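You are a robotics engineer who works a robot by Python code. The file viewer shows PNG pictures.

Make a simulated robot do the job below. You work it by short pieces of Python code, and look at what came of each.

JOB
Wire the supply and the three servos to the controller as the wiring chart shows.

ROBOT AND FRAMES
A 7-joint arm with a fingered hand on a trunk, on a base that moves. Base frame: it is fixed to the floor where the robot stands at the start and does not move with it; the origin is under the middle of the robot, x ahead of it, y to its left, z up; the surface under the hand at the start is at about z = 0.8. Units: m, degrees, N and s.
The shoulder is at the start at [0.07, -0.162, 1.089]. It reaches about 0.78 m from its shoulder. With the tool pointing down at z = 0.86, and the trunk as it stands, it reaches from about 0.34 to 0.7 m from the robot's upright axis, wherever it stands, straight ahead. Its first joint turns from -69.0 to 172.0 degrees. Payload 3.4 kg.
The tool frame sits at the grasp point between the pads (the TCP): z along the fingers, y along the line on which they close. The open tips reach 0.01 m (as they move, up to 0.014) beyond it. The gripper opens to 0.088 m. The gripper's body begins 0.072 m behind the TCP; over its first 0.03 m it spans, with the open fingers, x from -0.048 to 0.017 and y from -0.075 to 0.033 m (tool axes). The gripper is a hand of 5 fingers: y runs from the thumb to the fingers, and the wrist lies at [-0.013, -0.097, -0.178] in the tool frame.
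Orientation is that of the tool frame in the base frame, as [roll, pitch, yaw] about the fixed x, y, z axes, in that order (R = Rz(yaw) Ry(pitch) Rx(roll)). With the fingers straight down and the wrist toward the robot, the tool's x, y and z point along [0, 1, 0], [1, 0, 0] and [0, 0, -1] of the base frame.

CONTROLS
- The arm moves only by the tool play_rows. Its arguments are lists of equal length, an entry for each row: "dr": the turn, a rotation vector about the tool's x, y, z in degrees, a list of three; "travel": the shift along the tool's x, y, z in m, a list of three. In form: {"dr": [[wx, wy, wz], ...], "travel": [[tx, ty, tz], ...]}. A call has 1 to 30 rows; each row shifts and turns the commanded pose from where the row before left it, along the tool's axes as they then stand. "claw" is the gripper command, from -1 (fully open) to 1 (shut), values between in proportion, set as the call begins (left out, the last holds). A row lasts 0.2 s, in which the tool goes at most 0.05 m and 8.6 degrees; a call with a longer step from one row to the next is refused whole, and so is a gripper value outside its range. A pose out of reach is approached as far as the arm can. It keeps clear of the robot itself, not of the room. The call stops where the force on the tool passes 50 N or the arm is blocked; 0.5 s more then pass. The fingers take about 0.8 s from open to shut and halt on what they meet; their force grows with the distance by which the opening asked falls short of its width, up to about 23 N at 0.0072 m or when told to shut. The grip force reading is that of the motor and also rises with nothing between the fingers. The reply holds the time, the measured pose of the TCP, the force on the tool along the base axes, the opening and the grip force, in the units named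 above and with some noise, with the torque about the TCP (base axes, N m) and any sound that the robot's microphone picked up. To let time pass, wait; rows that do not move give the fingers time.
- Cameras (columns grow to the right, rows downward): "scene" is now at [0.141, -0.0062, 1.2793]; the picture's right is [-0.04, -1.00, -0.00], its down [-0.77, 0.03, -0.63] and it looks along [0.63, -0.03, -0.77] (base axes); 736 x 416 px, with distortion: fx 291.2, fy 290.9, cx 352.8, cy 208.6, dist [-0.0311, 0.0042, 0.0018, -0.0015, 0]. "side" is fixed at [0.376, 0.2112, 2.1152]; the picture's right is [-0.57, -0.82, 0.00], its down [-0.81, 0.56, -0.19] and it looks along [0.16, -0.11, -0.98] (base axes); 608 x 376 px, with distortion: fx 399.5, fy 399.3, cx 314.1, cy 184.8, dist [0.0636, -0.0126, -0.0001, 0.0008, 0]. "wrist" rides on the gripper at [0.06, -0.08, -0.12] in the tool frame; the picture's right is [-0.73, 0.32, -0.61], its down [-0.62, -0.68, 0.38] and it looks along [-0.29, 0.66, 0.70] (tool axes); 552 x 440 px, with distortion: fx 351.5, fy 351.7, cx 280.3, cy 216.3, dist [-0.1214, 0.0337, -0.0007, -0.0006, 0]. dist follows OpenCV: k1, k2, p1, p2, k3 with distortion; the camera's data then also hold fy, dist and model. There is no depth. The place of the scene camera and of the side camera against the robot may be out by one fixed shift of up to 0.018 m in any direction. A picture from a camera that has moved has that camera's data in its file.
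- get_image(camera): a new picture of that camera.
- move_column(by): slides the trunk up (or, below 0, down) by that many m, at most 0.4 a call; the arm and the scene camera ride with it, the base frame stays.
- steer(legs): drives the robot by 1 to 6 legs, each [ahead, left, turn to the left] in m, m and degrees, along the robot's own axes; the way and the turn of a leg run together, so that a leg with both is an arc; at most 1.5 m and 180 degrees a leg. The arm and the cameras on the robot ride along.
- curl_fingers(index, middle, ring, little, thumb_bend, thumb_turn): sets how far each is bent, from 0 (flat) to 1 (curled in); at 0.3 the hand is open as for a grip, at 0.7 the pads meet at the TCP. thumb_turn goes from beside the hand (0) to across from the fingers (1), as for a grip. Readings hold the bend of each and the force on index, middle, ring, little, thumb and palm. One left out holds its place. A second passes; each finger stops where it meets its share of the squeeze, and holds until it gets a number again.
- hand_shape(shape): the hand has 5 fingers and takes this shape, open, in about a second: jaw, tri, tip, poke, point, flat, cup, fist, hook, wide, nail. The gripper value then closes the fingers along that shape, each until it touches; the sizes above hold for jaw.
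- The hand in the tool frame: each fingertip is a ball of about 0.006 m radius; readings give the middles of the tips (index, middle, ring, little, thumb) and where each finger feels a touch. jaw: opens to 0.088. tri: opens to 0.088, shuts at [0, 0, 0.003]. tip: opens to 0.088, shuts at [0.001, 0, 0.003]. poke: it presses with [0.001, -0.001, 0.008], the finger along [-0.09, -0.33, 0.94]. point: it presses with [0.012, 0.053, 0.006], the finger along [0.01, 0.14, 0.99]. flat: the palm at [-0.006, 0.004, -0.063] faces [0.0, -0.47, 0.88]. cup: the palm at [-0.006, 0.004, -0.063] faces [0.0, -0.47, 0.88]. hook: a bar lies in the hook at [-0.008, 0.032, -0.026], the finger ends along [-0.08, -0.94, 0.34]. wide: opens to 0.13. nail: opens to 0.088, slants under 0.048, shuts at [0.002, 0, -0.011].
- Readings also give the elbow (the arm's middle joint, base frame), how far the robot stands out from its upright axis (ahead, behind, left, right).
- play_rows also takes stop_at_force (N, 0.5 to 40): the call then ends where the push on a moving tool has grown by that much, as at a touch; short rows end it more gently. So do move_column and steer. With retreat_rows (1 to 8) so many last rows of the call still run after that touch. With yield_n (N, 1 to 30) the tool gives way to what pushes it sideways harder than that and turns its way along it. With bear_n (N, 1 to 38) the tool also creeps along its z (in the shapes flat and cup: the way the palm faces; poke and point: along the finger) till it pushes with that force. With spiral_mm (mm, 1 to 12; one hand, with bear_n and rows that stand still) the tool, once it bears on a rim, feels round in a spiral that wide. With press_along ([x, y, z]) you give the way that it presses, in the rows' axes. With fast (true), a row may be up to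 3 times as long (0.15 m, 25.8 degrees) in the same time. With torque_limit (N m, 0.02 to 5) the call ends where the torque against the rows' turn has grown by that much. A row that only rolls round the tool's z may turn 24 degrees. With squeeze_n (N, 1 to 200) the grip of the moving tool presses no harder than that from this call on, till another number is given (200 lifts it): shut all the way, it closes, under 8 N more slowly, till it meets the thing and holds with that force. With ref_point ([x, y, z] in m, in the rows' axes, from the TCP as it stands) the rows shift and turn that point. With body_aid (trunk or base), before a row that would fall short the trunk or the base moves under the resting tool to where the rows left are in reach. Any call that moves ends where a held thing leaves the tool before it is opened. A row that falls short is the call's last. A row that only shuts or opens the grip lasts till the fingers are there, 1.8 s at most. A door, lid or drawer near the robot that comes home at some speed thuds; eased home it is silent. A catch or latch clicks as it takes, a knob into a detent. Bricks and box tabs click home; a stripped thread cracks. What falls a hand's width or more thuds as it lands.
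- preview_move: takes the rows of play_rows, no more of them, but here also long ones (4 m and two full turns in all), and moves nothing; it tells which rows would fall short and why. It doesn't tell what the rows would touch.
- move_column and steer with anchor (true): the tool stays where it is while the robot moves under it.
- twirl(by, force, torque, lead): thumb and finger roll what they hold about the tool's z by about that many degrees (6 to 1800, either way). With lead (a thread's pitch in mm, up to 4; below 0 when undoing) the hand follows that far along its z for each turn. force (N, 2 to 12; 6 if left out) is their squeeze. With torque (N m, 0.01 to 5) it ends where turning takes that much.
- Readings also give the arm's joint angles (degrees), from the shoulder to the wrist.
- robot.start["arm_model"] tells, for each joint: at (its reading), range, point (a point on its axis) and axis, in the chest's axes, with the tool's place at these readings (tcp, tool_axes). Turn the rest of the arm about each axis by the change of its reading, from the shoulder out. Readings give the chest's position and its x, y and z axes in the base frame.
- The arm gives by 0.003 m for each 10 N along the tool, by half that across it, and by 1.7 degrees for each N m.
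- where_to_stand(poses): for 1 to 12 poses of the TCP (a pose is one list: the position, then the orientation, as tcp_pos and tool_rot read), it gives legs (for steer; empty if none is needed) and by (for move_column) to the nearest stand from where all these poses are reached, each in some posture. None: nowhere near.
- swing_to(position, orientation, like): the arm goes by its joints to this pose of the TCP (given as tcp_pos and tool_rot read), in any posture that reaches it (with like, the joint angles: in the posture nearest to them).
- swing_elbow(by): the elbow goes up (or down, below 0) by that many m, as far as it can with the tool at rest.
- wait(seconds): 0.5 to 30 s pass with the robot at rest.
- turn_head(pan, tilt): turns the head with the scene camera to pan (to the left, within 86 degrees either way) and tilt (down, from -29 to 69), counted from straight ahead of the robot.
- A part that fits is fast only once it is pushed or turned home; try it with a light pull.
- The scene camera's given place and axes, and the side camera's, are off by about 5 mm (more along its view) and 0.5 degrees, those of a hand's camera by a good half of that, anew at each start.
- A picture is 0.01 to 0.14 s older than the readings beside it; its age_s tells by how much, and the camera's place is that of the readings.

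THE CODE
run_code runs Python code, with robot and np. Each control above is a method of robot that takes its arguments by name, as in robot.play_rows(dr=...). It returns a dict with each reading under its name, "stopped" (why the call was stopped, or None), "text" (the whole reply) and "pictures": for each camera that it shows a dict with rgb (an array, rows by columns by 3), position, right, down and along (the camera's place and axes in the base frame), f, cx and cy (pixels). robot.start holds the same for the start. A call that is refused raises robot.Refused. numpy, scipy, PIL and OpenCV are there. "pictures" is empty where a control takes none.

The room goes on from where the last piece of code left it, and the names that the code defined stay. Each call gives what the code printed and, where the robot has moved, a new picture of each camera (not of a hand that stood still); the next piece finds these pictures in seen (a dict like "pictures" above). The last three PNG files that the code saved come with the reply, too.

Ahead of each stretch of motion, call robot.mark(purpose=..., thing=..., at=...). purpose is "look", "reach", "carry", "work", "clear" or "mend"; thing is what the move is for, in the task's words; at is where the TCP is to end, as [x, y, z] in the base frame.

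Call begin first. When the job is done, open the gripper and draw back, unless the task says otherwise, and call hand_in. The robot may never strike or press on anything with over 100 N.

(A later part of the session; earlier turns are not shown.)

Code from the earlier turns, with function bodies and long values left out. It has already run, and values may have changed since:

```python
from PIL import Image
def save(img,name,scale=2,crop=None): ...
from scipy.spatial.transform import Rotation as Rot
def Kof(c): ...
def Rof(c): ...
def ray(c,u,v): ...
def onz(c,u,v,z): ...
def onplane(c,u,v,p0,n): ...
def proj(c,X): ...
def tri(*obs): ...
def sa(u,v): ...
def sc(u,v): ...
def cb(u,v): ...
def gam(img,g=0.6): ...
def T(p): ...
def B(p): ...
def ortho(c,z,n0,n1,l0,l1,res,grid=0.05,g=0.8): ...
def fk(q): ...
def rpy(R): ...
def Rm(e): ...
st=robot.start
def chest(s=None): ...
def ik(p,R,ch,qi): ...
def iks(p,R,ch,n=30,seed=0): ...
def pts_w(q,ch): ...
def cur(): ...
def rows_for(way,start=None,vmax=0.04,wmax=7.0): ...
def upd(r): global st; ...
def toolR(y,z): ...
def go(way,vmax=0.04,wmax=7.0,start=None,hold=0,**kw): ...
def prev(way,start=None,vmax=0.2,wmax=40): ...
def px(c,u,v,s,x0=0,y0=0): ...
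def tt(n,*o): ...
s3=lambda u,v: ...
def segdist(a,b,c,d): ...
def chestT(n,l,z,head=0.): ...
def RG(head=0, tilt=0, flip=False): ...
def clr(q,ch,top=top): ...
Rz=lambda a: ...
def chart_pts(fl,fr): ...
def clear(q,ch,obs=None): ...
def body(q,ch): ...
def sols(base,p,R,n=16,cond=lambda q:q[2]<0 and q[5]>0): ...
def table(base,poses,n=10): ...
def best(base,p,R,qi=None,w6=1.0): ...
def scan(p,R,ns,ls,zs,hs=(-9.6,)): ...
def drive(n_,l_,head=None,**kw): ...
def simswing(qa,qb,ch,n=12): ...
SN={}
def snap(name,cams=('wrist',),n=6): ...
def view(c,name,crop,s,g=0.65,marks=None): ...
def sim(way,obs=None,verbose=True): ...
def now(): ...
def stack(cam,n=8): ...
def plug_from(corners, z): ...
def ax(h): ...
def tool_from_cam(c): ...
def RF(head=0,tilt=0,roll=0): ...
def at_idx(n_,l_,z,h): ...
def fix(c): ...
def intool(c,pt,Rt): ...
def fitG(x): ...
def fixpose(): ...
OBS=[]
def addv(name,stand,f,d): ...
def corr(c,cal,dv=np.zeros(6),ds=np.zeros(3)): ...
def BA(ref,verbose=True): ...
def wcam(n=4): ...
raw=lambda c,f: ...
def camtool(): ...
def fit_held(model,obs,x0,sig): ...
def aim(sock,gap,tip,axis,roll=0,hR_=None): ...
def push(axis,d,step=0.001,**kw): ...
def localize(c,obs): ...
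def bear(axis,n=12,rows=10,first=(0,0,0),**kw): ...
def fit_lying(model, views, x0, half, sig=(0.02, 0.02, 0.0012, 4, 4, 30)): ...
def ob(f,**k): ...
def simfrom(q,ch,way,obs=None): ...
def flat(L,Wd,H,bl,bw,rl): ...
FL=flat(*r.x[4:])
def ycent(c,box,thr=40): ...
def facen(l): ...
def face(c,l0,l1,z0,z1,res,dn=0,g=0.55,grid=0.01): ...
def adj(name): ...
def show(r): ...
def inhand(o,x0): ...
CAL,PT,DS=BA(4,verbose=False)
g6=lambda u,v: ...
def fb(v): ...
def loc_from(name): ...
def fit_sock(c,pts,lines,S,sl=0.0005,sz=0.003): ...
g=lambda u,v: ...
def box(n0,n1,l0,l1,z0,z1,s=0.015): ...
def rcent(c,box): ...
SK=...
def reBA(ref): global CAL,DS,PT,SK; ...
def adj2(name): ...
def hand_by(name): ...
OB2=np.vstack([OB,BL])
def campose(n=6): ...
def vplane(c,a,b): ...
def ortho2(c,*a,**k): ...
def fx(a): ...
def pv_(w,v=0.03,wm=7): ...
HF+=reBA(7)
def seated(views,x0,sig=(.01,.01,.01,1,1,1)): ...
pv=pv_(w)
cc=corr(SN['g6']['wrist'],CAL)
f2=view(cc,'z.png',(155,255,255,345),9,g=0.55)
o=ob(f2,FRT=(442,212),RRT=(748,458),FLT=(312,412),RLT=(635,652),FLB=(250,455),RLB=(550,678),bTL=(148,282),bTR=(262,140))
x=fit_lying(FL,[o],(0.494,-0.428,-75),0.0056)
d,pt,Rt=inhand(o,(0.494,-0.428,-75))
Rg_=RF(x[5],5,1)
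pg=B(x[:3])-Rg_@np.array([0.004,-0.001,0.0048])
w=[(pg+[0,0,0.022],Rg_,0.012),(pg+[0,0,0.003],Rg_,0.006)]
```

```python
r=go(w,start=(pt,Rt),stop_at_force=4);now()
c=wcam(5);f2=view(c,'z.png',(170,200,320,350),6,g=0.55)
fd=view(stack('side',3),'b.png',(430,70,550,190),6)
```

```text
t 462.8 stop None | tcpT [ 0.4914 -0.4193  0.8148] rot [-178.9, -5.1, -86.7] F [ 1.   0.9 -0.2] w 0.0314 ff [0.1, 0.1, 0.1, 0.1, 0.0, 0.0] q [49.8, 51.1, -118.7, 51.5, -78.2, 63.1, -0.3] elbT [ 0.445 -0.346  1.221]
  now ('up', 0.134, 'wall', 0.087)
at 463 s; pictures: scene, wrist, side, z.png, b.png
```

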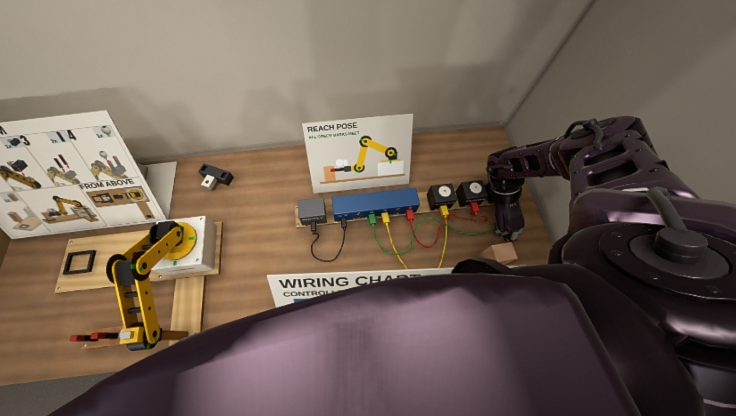

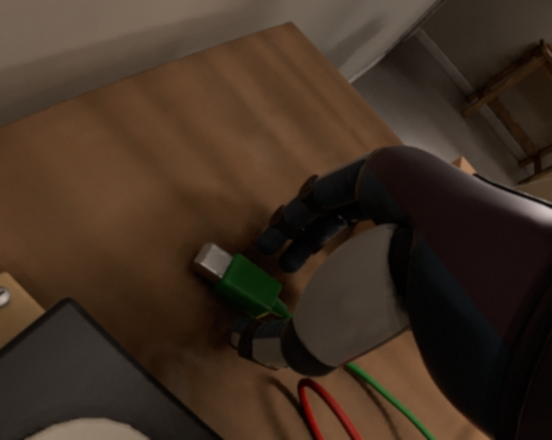

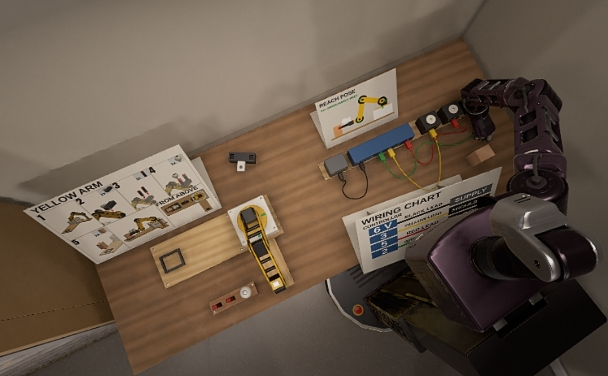

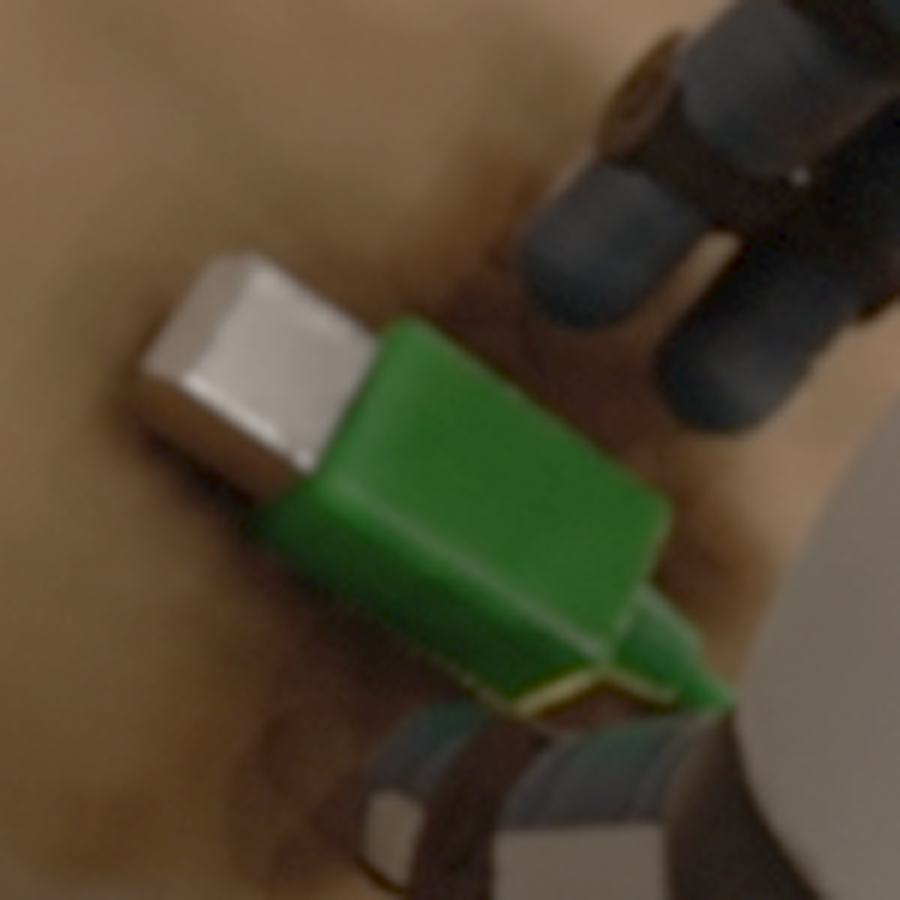

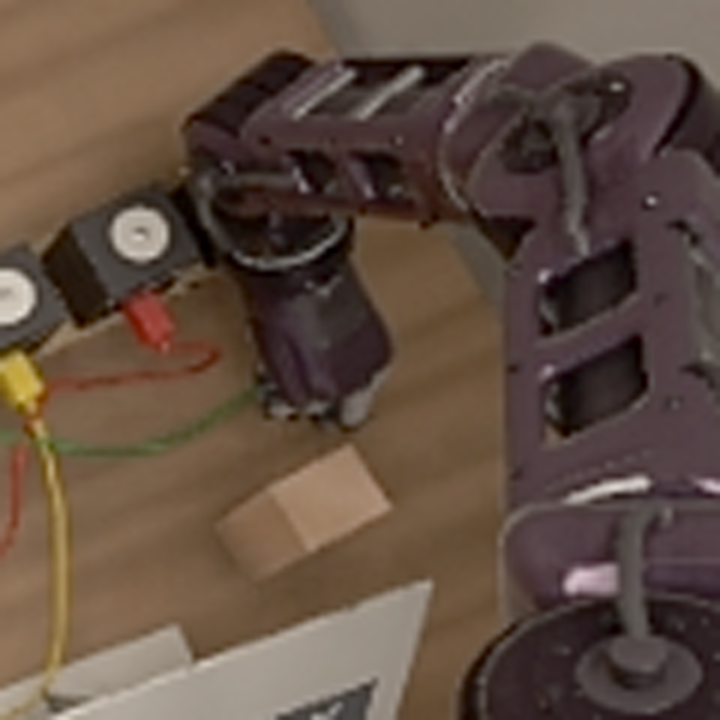

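```python
d,pt,Rt=inhand(ob(f2,FRT=(410,312),RRT=(678,505),FLT=(322,478),RLT=(605,655),FLB=(252,525),RLB=(510,712),bTL=(185,382),bTR=(258,255)),(0.494,-0.424,-77))
e=d-np.array([0.004,-0.001,0.0048]);print(e)
if np.abs(e).max()<0.005:
    r=robot.play_rows(dr=[[0,0,0]]*5,travel=[e.tolist()]+[[0,0,0]]*4,claw=1,squeeze_n=14);upd(r)
    c=wcam(5); f2=view(c,'z.png',(170,200,320,350),6,g=0.55)
    print(r['fingertips'],r['touch'])
```

```text
lying [  0.493   -0.4252   0.8066   2.376    1.9329 -76.5097] res [-0.6 -0.2 -1.2 -0.6 -0.2 -0.2  0.2  2.8 -0.4 -0.2  2.3 -0.8 -0.  -0.6  0.2 -0.4]
tcp by cam [ 0.4922 -0.4196  0.8156] plug in tool [0.0049 0.0007 0.0095] [ 0.9961 -0.0076  0.0873]
[0.0009 0.0017 0.0047]
t 464.2 stop None | tcpT [ 0.4913 -0.4213  0.8105] rot [-178.9, -5.1, -86.7] F [-0.6  0.7 -0.2] w 0.0128 ff [6.4, 5.4, 0.1, 0.1, 11.5, 0.0] q [48.7, 50.3, -118.3, 49.6, -77.7, 62.8, -1.3] elbT [ 0.442 -0.344  1.216]
[[0.007, 0.0099, 0.0038], [-0.0079, 0.0114, 0.0032], [-0.0204, -0.006, -0.0476], [-0.0299, -0.0065, -0.0534], [0.0008, -0.0123, 0.0025]] [[0.0064, 0.0069, 0.0031], [-0.0068, 0.0066, 0.0029], None, None, [0.0001, -0.0095, 0.0018]]
at 464 s; pictures: scene, wrist, side, z.png
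```

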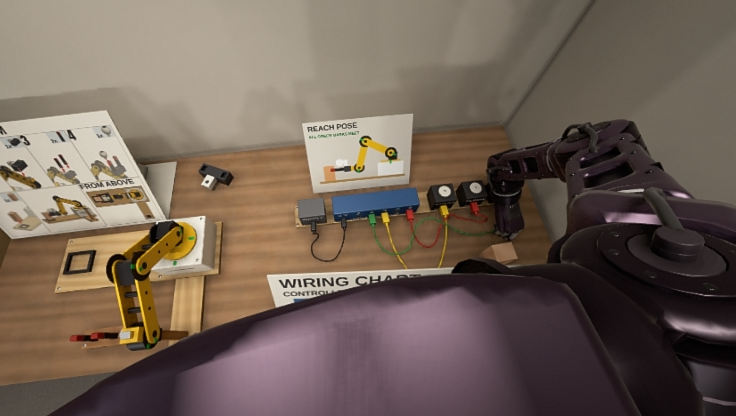

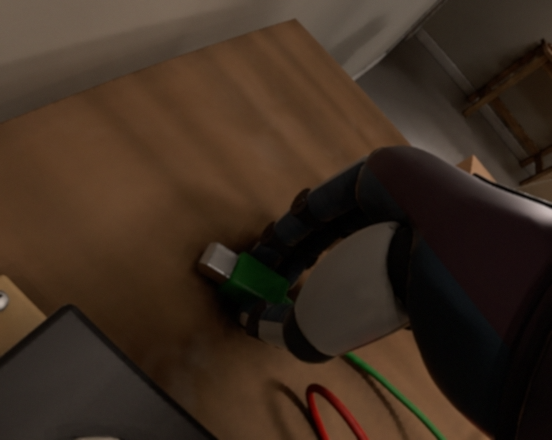

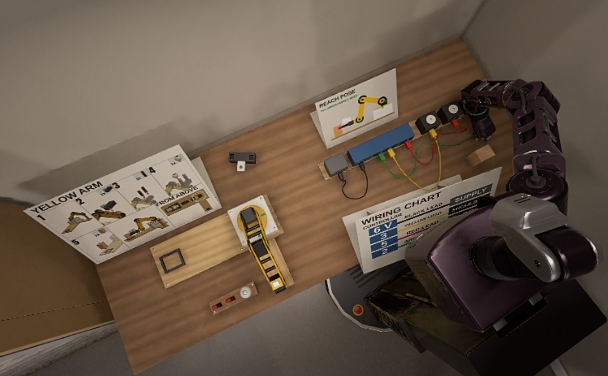

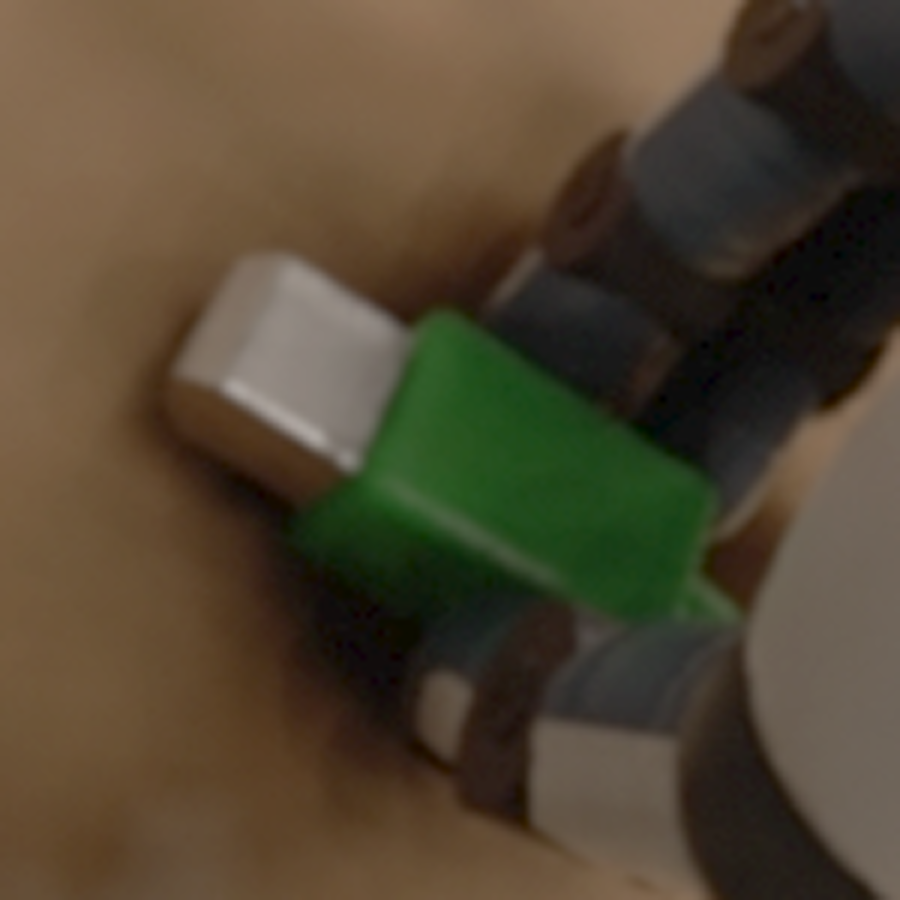

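```python
o=ob(f2,FRT=(442,306),RRT=(718,485),FLT=(368,475),FLB=(288,535),bTL=(222,384),bTR=(285,255))[1]
hp,hR=fit_held(FL,o,[0.004,-0.001,0.004,0,-5,0],np.array([.003,.002,.003,8,8,8]))
tip=hp+hR@FL['tip'];AX=hR[:,0]
pa,Ra=aim(SK['SD'],0.022,tip,AX,hR_=hR);print(T(pa))
p,R=cur()
w=[(p+B([0.002,0,0.02]),R,0.007),(B([0.50,-0.43,0.853]),RF(-42,5,0),0.01),(pa+[0,0,0.012],Ra,0.01)]
sim(w,OB2);pv=pv_(w)
if pv['text'].startswith('every row'):
    robot.mark(purpose='carry',thing='green lead',at=w[-1][0].tolist())
    r=go(w);now()
    snap('g7');c=SN['g7']['wrist'];cc=corr(c,CAL)
    print({k:proj(cc,v).round(0).tolist() for k,v in PT.items() if k[0] in 'bdh'})
    Image.fromarray(gam(c['rgb'],0.55)).resize((1104,880),Image.BICUBIC).save('w.png')
```

```text
held [ 0.0042 -0.0004  0.0037  4.8299 -4.2277 -2.957 ] res [-0.4 -0.1 -0.   0.3 -0.   0.3  0.6 -0.1 -0.2 -0.   0.1 -0.3  0.1  0.3 -0.1  0.6  0.1 -0.4]
  tip [ 0.0298 -0.0017  0.0056] axis [ 0.996  -0.0514  0.0737]
[ 0.5086 -0.4336  0.8384]
  sim [ 0.493 -0.421  0.83 ] [  52.   54. -119.   56.  -80.   64.    1.] [ 0.44 -0.36  1.23] ('fing', 0.009, 'wall', 0.083)
  sim [ 0.5   -0.43   0.853] [  61.   59. -129.   77. -108.   61.   -1.] [ 0.44 -0.38  1.27] ('fing', 0.038, 'wall', 0.091)
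  sim [ 0.509 -0.434  0.85 ] [  62.   60. -139.   88. -143.   61.   -3.] [ 0.44 -0.38  1.27] ('hand', 0.044, 'wall', 0.074)
  worst ('fing', 0.009) wall 0.074
12 every row is in reach
t 467.5 stop None | tcpT [ 0.5086 -0.4354  0.8493] rot [175.8, -4.6, -11.4] F [ 0.3 -0.2 -0.3] w 0.0116 ff [6.8, 5.5, 0.1, 0.1, 12.2, 0.0] q [55.9, 62.5, -128.1, 87.3, -145.5, 62.9, -7.3] elbT [ 0.422 -0.391  1.264]
  now ('fore2', 0.099, 'wall', 0.072)
{'bBL': [[-2174.0, 1219.0]], 'bBR': [[-91.0, 233.0]], 'bFL': [[-164.0, 680.0]], 'bFLb': [[-80.0, 568.0]], 'bFR': [[84.0, 334.0]], 'dBL': [[-6.0, 170.0]], 'dBR': [[104.0, 88.0]], 'dFL': [[134.0, 258.0]], 'dFLb': [[100.0, 305.0]], 'dFR': [[203.0, 160.0]], 'h1': [[-5334888914971.0, 5064738734840.0]], 'h2': [[-114.0, 390.0]], 'h3': [[122.0, 148.0]]}
at 467 s; pictures: scene, wrist, side, w.png
```

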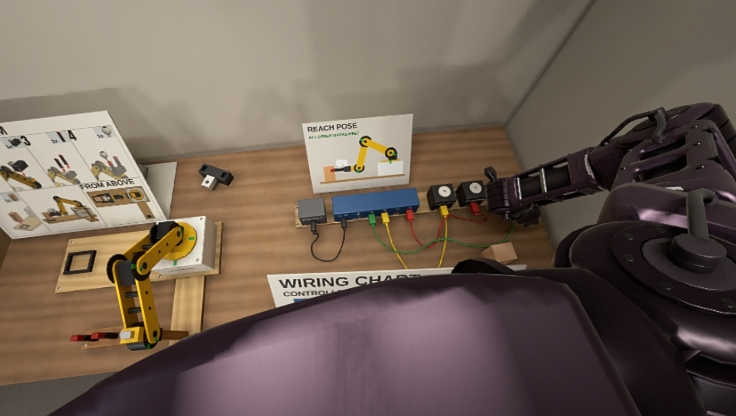

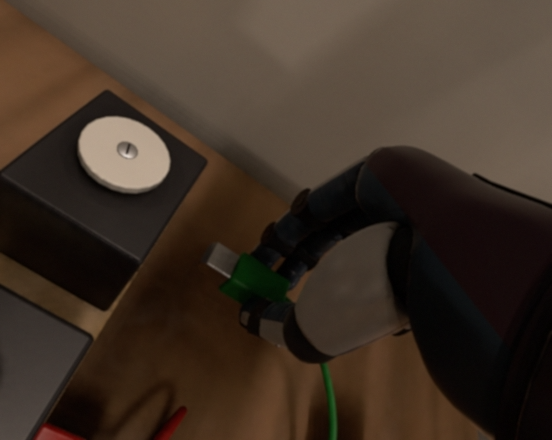

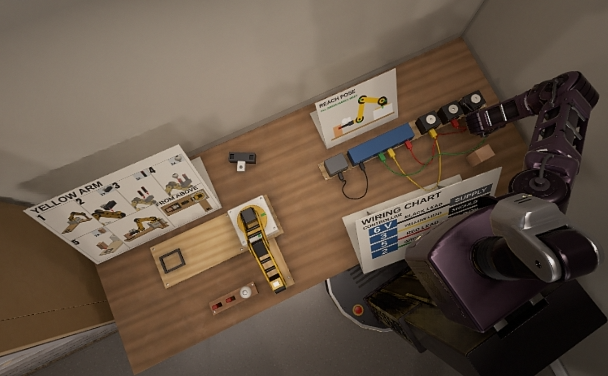

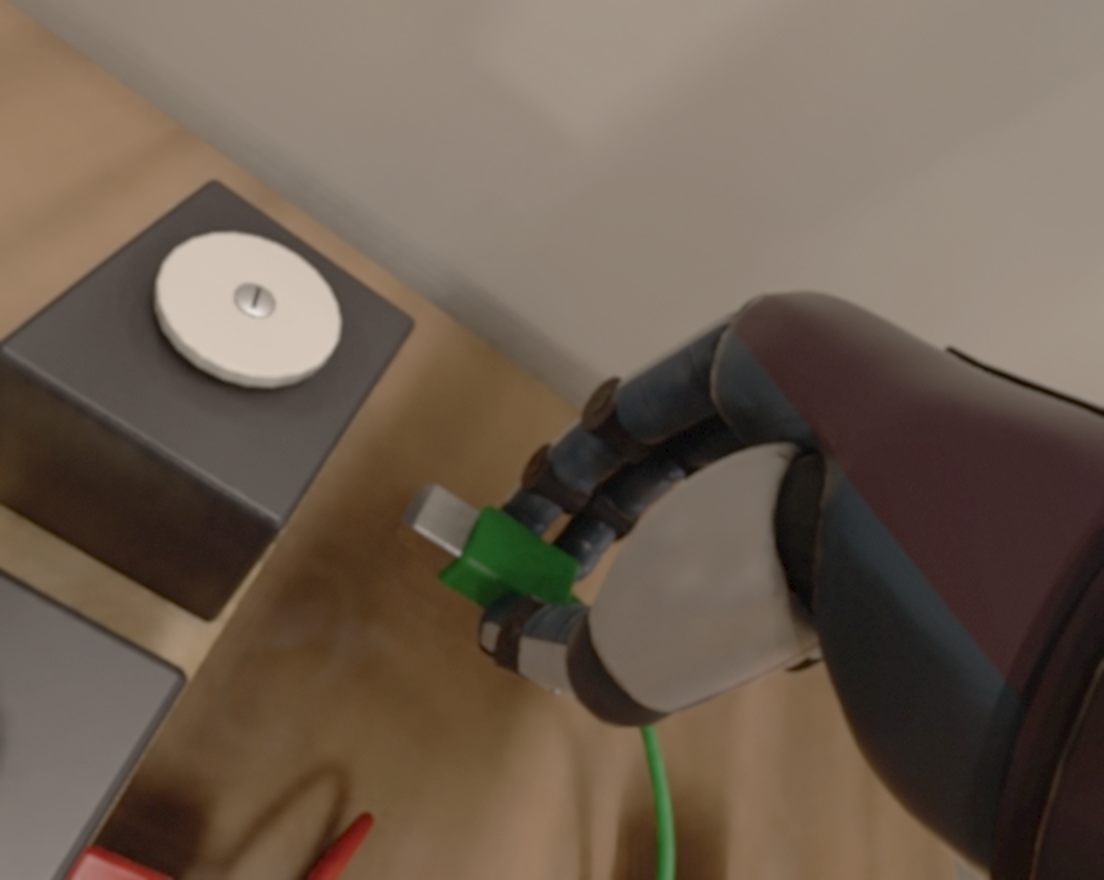

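```python
fA=view(c,'a.png',(0,75,225,275),5,g=0.5)
fB=view(c,'b.png',(0,235,180,375),6,g=0.45)
fC=view(c,'c.png',(170,200,320,350),6,g=0.5)
print({k:T(PT[k]).round(4) for k in PT if k[0] in 'bd'})
```

```text
{'bBL': array([ 0.6073, -0.3227,  0.8653]), 'bBR': array([ 0.6084, -0.3786,  0.865 ]), 'bFL': array([ 0.5596, -0.3238,  0.8645]), 'bFLb': array([ 0.56  , -0.3232,  0.8136]), 'bFR': array([ 0.5603, -0.3785,  0.8658]), 'dBL': array([ 0.6086, -0.4051,  0.8647]), 'dBR': array([ 0.6095, -0.4606,  0.8648]), 'dFL': array([ 0.5609, -0.4058,  0.8644]), 'dFLb': array([ 0.5614, -0.406 ,  0.8132]), 'dFR': array([ 0.561 , -0.4602,  0.8655])}
at 467 s; pictures: a.png, b.png, c.png
```

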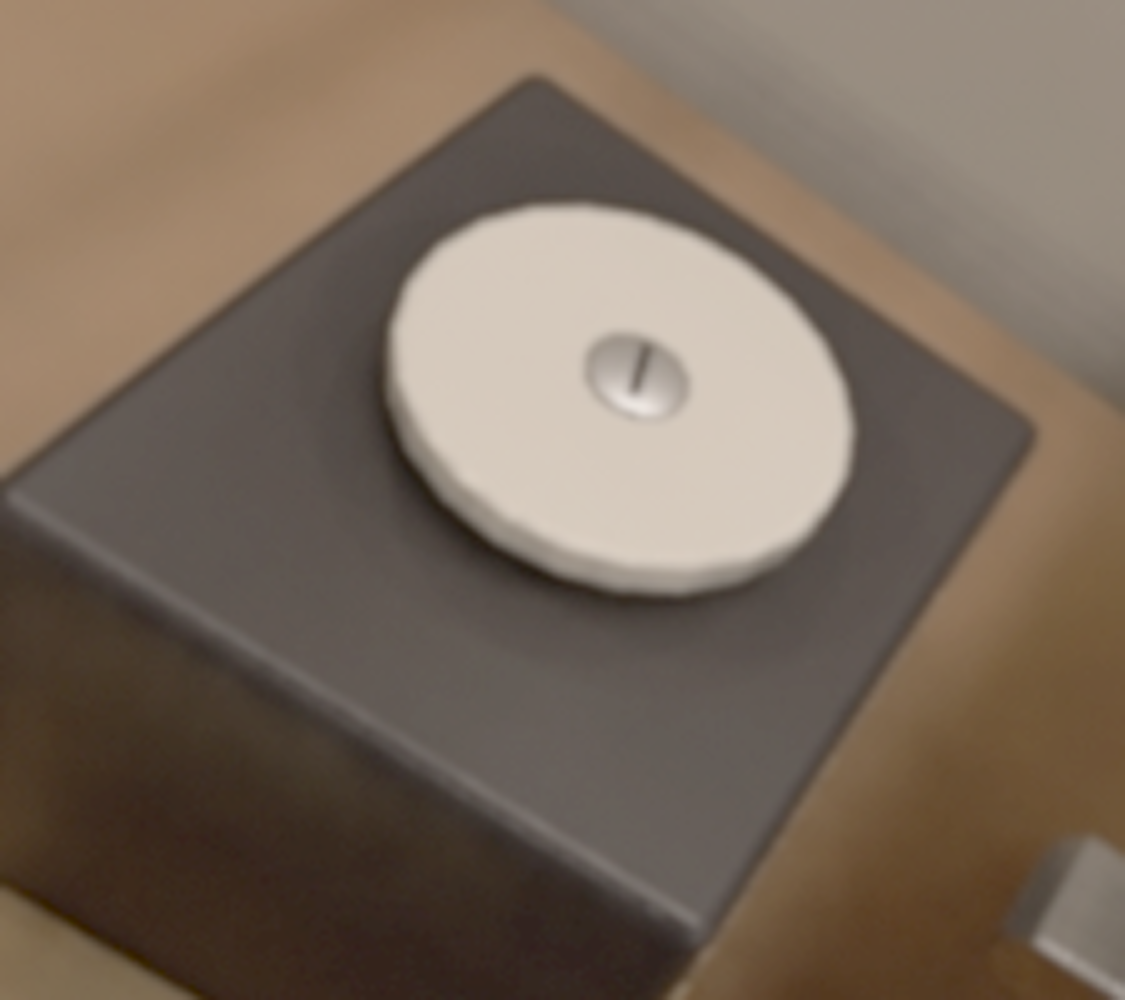

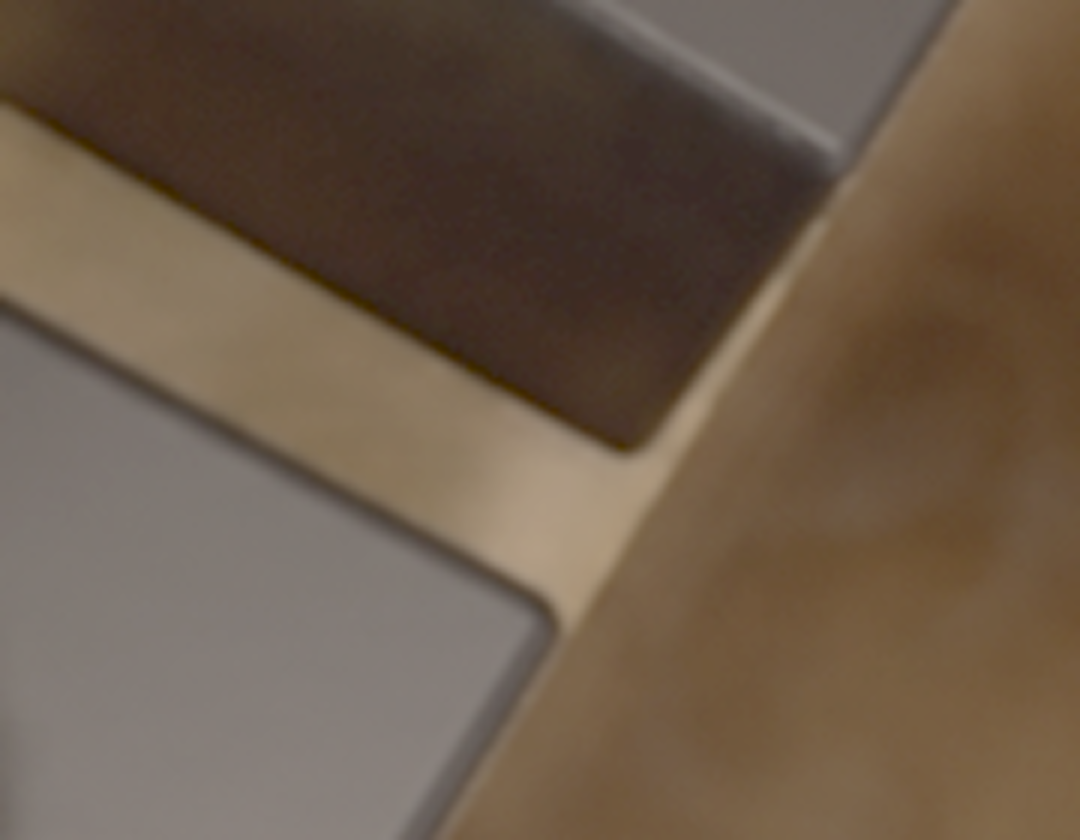

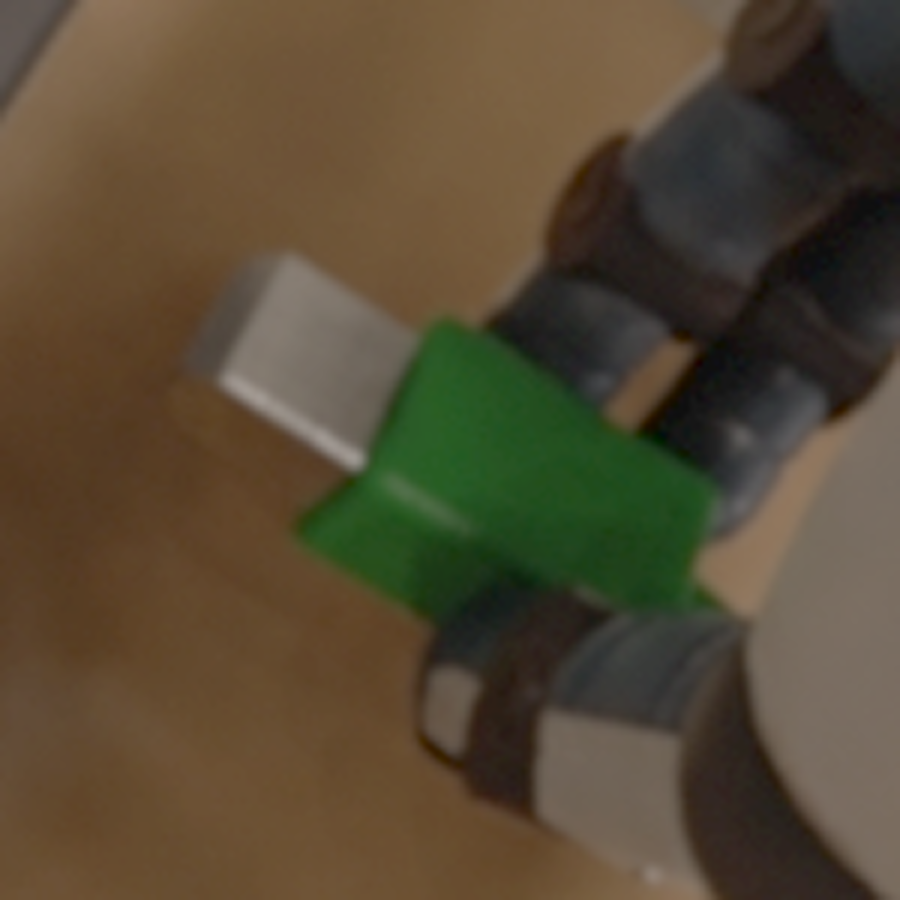

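```python
addv('g7',8,fA,dict(dBL=(0,492),dBR=(536,70),dFR=(1040,430),dFL=(700,935),h3=(638,372)))
addv('g7',8,fB,dict(dFLb=(630,458),bFR=(558,615)))
HF+=reBA(8);print(HF)
pl,Rl=hand_by('g7');c7=adj2('g7')
V=[v for v in OBS if v[0]=='g7'][0];print({k:(proj(c7,PT[k])[0]-np.array(v)).round(1).tolist() for k,v in V[3].items()})
print('mid d',T((PT['dFL']+PT['dFR'])/2),'h3',T(PT['h3']),'mid b',T((PT['bFL']+PT['bFR'])/2),T(PT['h2']))
o=ob(fC,FRT=(445,310),RRT=(722,490),FLT=(368,475),FLB=(290,530),bTL=(218,378),bTR=(290,252))[1]
hp,hR=fit_held(FL,o,[0.004,-0.001,0.004,0,-5,0],np.array([.003,.002,.003,8,8,8]))
print(T(pl),T(cur()[0]))
```

```text
shift [-0.0013  0.      0.0003] -0.09950960390898318 {'s2': array([ 0.5543, -0.0795,  0.835 ]), 's5': array([ 0.5558, -0.1789,  0.8351]), 'SB': array([ 0.5582, -0.351 ,  0.8352]), 'SD': array([ 0.5591, -0.4329,  0.8353])}
0.781705031817971
g7 [ 0.46 -0.15 -0.89 -0.04 -0.03 -0.16]
g7 [ 0.46 -0.15 -0.89 -0.04 -0.03 -0.16]
{'dBL': [-0.3, -0.1], 'dBR': [0.3, 0.4], 'dFR': [0.2, 0.2], 'dFL': [0.1, -0.2], 'h3': [0.1, 0.1], 'dFLb': [-0.0, -0.6], 'bFR': [-0.3, 0.1]}
mid d [ 0.5594 -0.433   0.8653] h3 [ 0.5837 -0.4326  0.8744] mid b [ 0.5585 -0.3512  0.8654] [ 0.5825 -0.3511  0.8742]
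held [ 0.0041 -0.0004  0.0036  3.5625 -5.089  -1.434 ] res [-0.3 -0.8 -0.1  0.4 -0.5  0.   0.3  0.3  0.4  0.3  0.  -0.2  0.   0.3 -0.1  0.4 -0.  -0.2]
  tip [ 0.0296 -0.0011  0.0059] axis [ 0.9957 -0.0249  0.0887]
[ 0.5086 -0.434   0.8504] [ 0.5086 -0.4354  0.8493]
at 467 s; pictures: none, as the robot has not moved
```

```python
hp_=np.array([0.0042,-0.0006,0.0035]);hR_=Rot.from_euler('xyz',[4,-4.8,-1.7],degrees=True).as_matrix()
tip=hp_+hR_@FL['tip'];AX=hR_[:,0];print(tip,AX)
pa,Ra=aim(SK['SD'],0.004,tip,AX,hR_=hR_);print(T(pa))
pm,_=aim(SK['SD'],0.012,tip,AX,hR_=hR_)
robot.mark(purpose='work',thing='green lead into WRIST servo',at=aim(SK['SD'],-0.0129,tip,AX,hR_=hR_)[0].tolist())
r=go([(pm+[0,0,0.001],Ra,0.005),(pa,Ra,0.003)],start=(pl,Rl),stop_at_force=6);now()
snap('g8');c=SN['g8']['wrist']
fA=view(c,'a.png',(20,85,270,310),4,g=0.5)
fB=view(c,'b.png',(20,255,200,395),6,g=0.45)
fC=view(c,'c.png',(170,200,320,350),6,g=0.5)
```

```text
[ 0.0298 -0.0014  0.0057] [ 0.9961 -0.0296  0.0837]
[ 0.5249 -0.4336  0.8385]
t 469.0 stop None | tcpT [ 0.5276 -0.433   0.8399] rot [175.9, -4.9, -9.8] F [0.3 0.7 0.4] w 0.0116 ff [6.8, 5.4, 0.0, 0.1, 12.3, 0.1] q [54.9, 59.8, -127.5, 82.2, -145.0, 60.2, -9.1] elbT [ 0.427 -0.384  1.256]
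  now ('fore2', 0.108, 'wall', 0.071)
at 469 s; pictures: scene, wrist, side, a.png, b.png, c.png
```

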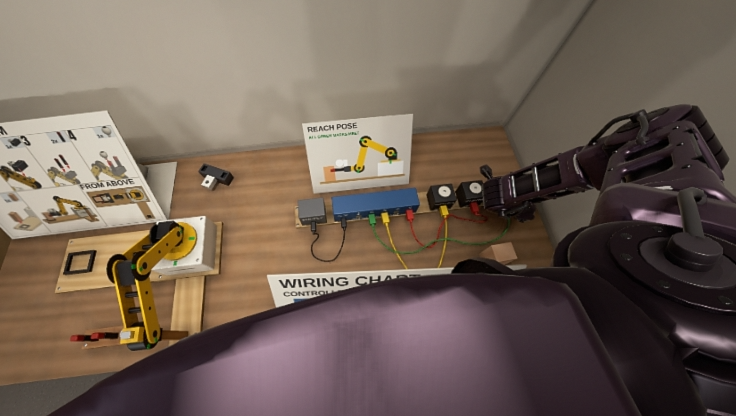

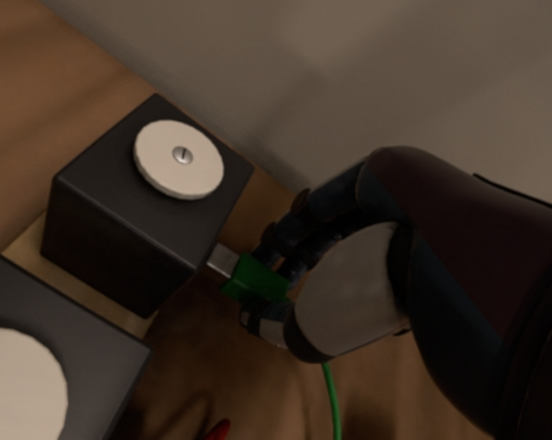

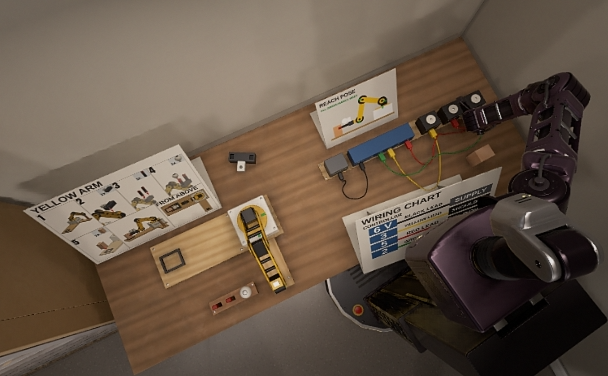

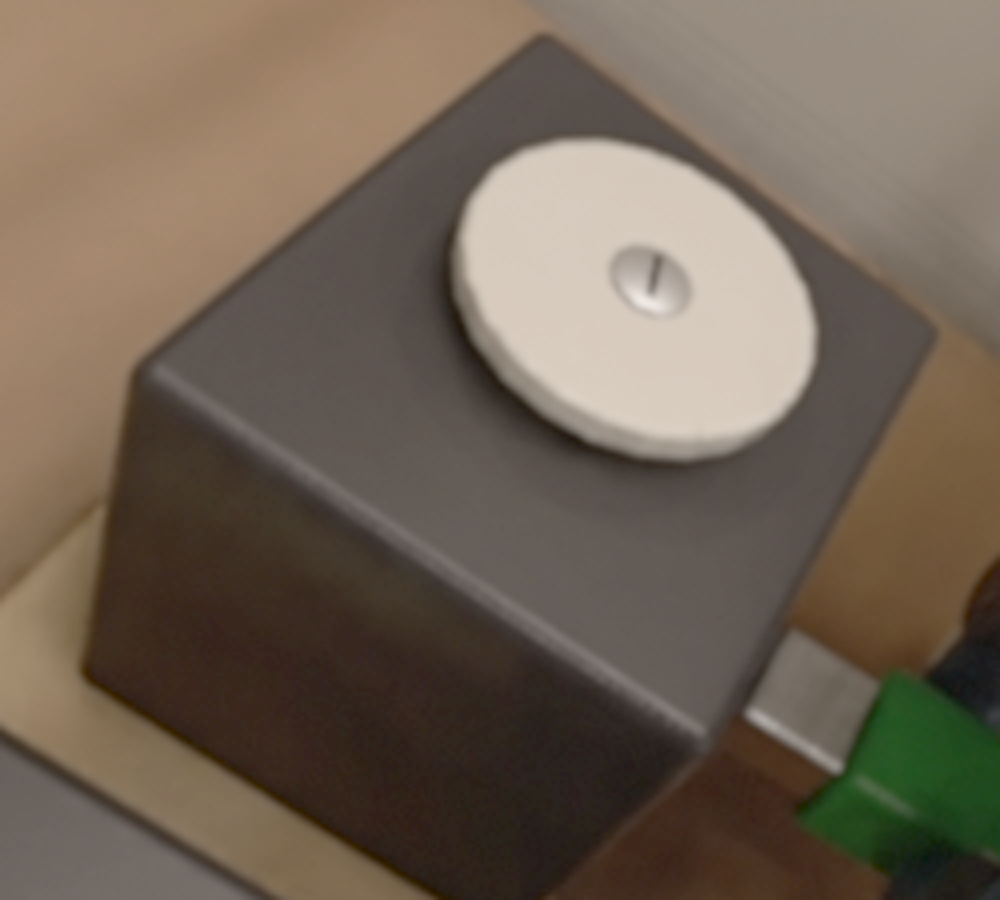

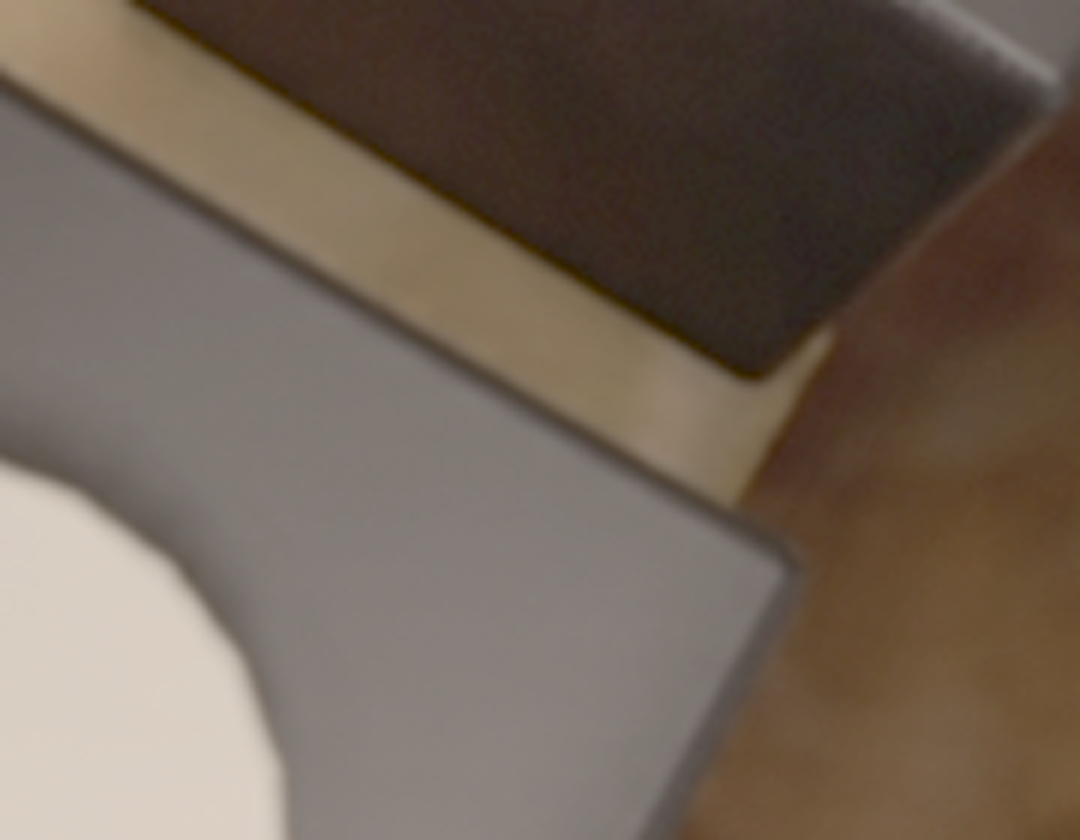

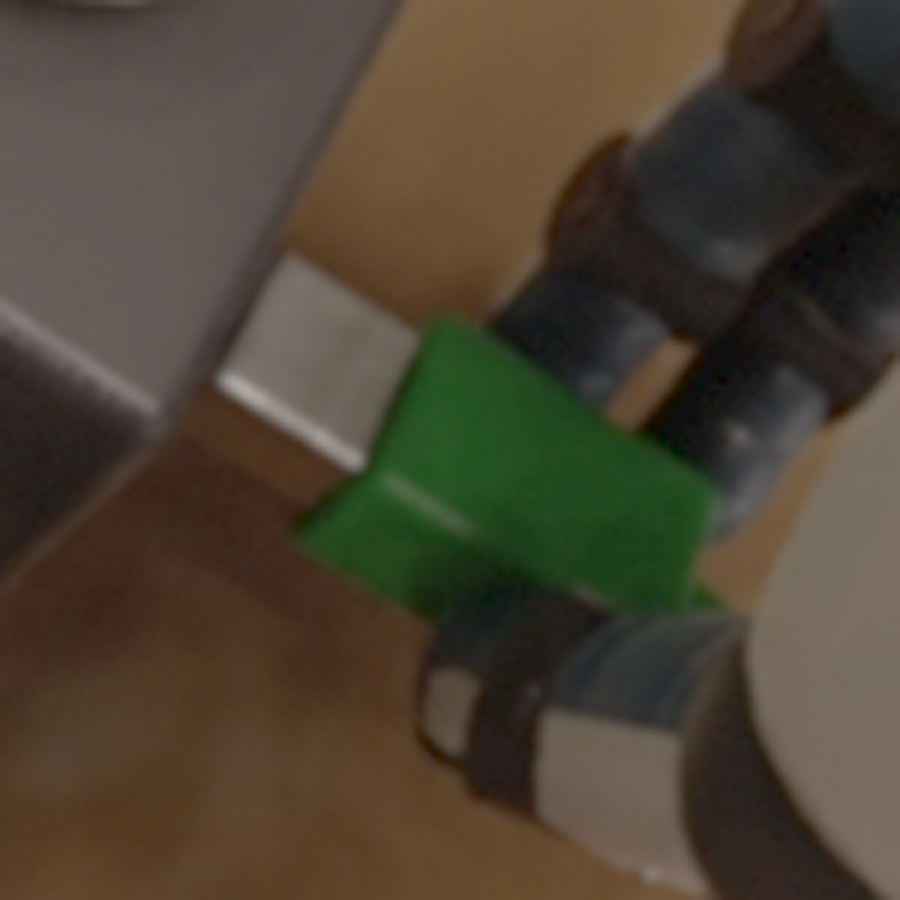

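```python
addv('g8',8,fA,dict(dBL=(143,367),dBR=(546,30),dFR=(942,328),dFL=(708,748),h3=(651,277)))
addv('g8',8,fB,dict(dFLb=(752,384),bFR=(805,562)))
pl,Rl=hand_by('g8');c8=adj2('g8')
V=[v for v in OBS if v[0]=='g8'][0];print({k:(proj(c8,PT[k])[0]-np.array(v)).round(1).tolist() for k,v in V[3].items()})
print('tip',T(pl+Rl@tip),'sock',T(SK['SD']),'axis',T(Rl@AX))
```

```text
g8 [-1.66  1.12  0.65  0.01  0.13  0.05]
g8 [-1.66  1.12  0.65  0.01  0.13  0.05]
{'dBL': [0.3, -0.4], 'dBR': [-0.5, -0.0], 'dFR': [-0.1, 0.7], 'dFL': [-0.8, -1.5], 'h3': [-0.0, 0.1], 'dFLb': [1.0, -0.1], 'bFR': [0.3, 1.3]}
tip [ 0.5548 -0.4328  0.8358] sock [ 0.5591 -0.4329  0.8353] axis [ 0.9998  0.0201 -0.0013]
at 469 s; pictures: none, as the robot has not moved
```

```python
R=cur()[1];e=R.T@B([0,-0.0001,-0.0004]);p0=cur()[0]
rows=[(e+AX*0.001).tolist()]+[(AX*0.001).tolist()]*13
r=robot.play_rows(dr=[[0,0,0]]*14,travel=rows,stop_at_force=7);upd(r);print(T(cur()[0]-p0),r.get('touch'))
snap('g9');c=SN['g9']['wrist']
fA=view(c,'a.png',(50,85,300,330),4,g=0.5)
fC=view(c,'c.png',(170,200,320,350),6,g=0.5)
```

```text
t 472.1 stop stopped in row 13: the force on the tool changed by as much as was asked; the commanded pose now lies on the row's line, as far along as the tool got | tcpT [ 0.5314 -0.4349  0.8376] rot [175.9, -4.9, -9.8] F [-4.2 -0.7  0.9] w 0.0111 ff [6.5, 6.0, 0.0, 0.0, 12.9, 0.1] q [54.8, 59.0, -127.1, 80.5, -144.1, 59.6, -10.2] elbT [ 0.431 -0.38   1.248]
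[ 0.0038 -0.0019 -0.0023] [[0.0056, 0.0069, 0.0029], [-0.0082, 0.0078, 0.0024], None, None, [-0.0024, -0.009, 0.0023]]
at 472 s; pictures: scene, wrist, side, a.png, c.png
```

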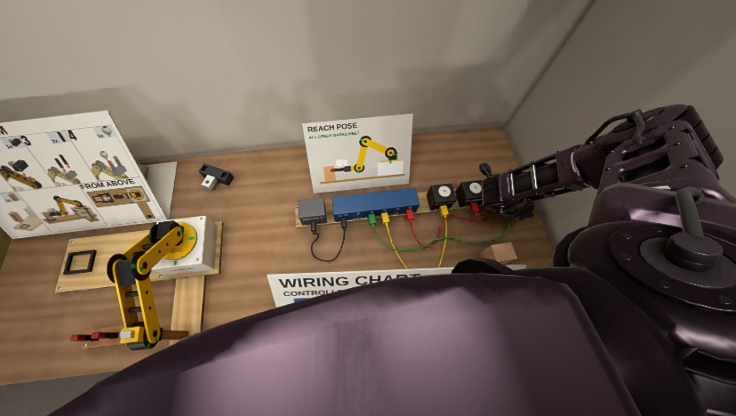

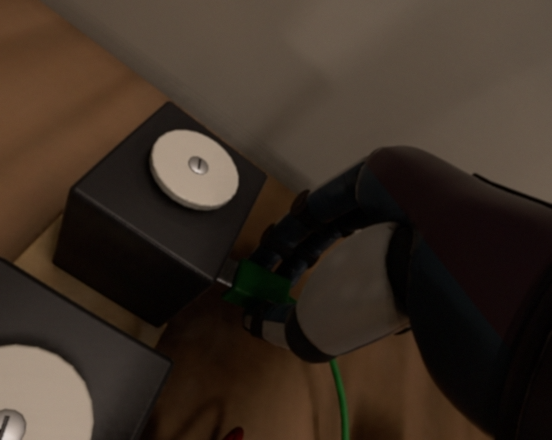

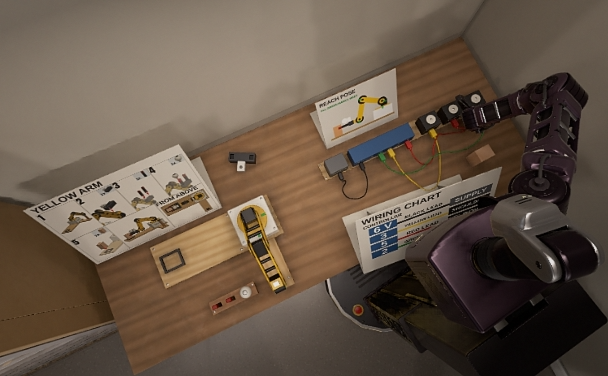

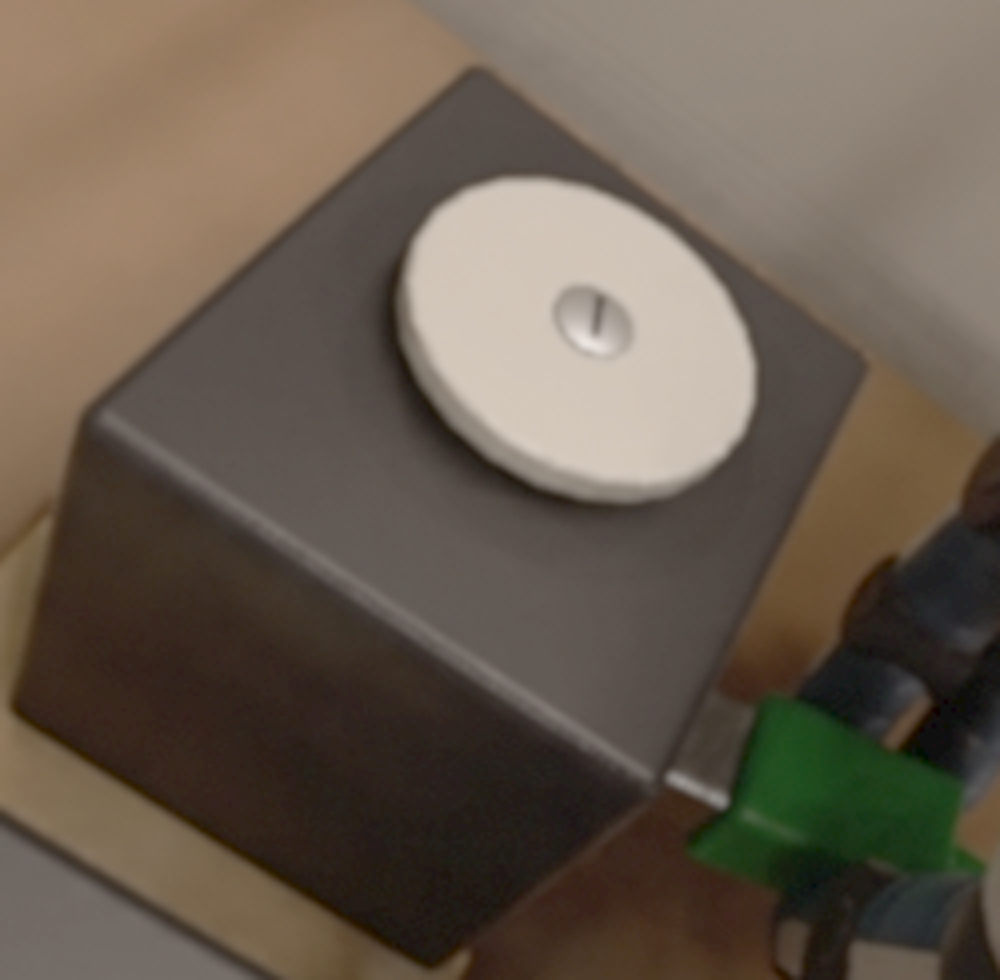

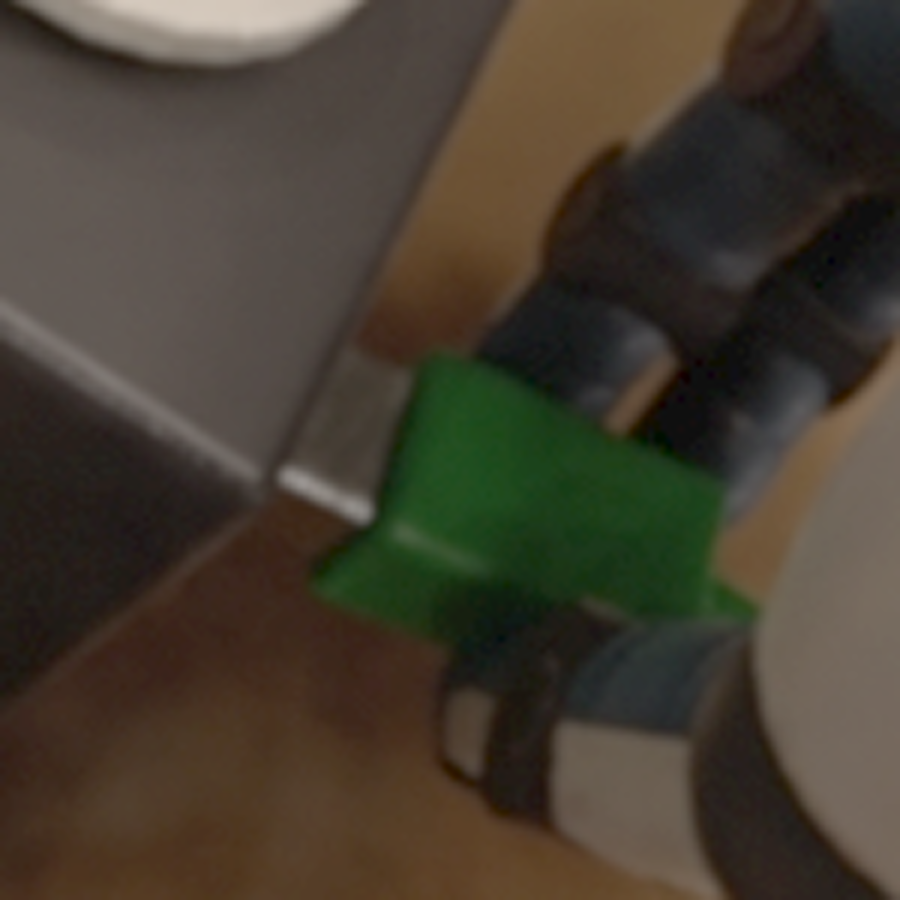

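```python
addv('g9',8,fA,dict(dBL=(90,410),dBR=(478,62),dFR=(870,365),dFL=(658,790),h3=(594,317),dFLb=(430,972)))
pl,Rl=hand_by('g9')
o=ob(fC,FRT=(425,348),RRT=(728,482),FLT=(378,525),FLB=(308,583))[1]
hp,hR=fit_held(FL,o,[0.0035,-0.0008,0.0036,4,-5,-5],np.array([.003,.001,.001,4,6,10]))
print('tcp',T(pl),'tip',T(pl+Rl@(hp+hR@FL['tip'])),'centre',T(pl+Rl@hp),'sock',T(SK['SD']),'axis',T(Rl@hR[:,0]))
print(st['fingertips'])
```

```text
g9 [ 0.11  0.52 -0.88 -0.14  0.18  0.02]
held [ 0.0024 -0.0011  0.004   5.2387 -7.5627 -9.365 ] res [ 0.5 -1.2 -0.2  0.1 -0.3  0.3  0.2  0.5 -0.4 -0.3  0.4  0.3 -0.4 -0.4]
  tip [ 0.0275 -0.0052  0.0073] axis [ 0.9781 -0.1613  0.1316]
tcp [ 0.5306 -0.435   0.8373] tip [ 0.5586 -0.4304  0.8319] centre [ 0.5333 -0.4342  0.8335] sock [ 0.5591 -0.4329  0.8353] axis [ 0.9868  0.1494 -0.0629]
[[0.0076, 0.0086, 0.0031], [-0.0069, 0.0111, 0.0025], [-0.0219, -0.0043, -0.0551], [-0.0316, -0.0053, -0.0598], [-0.0029, -0.0136, 0.0022]]
at 472 s; pictures: none, as the robot has not moved
```

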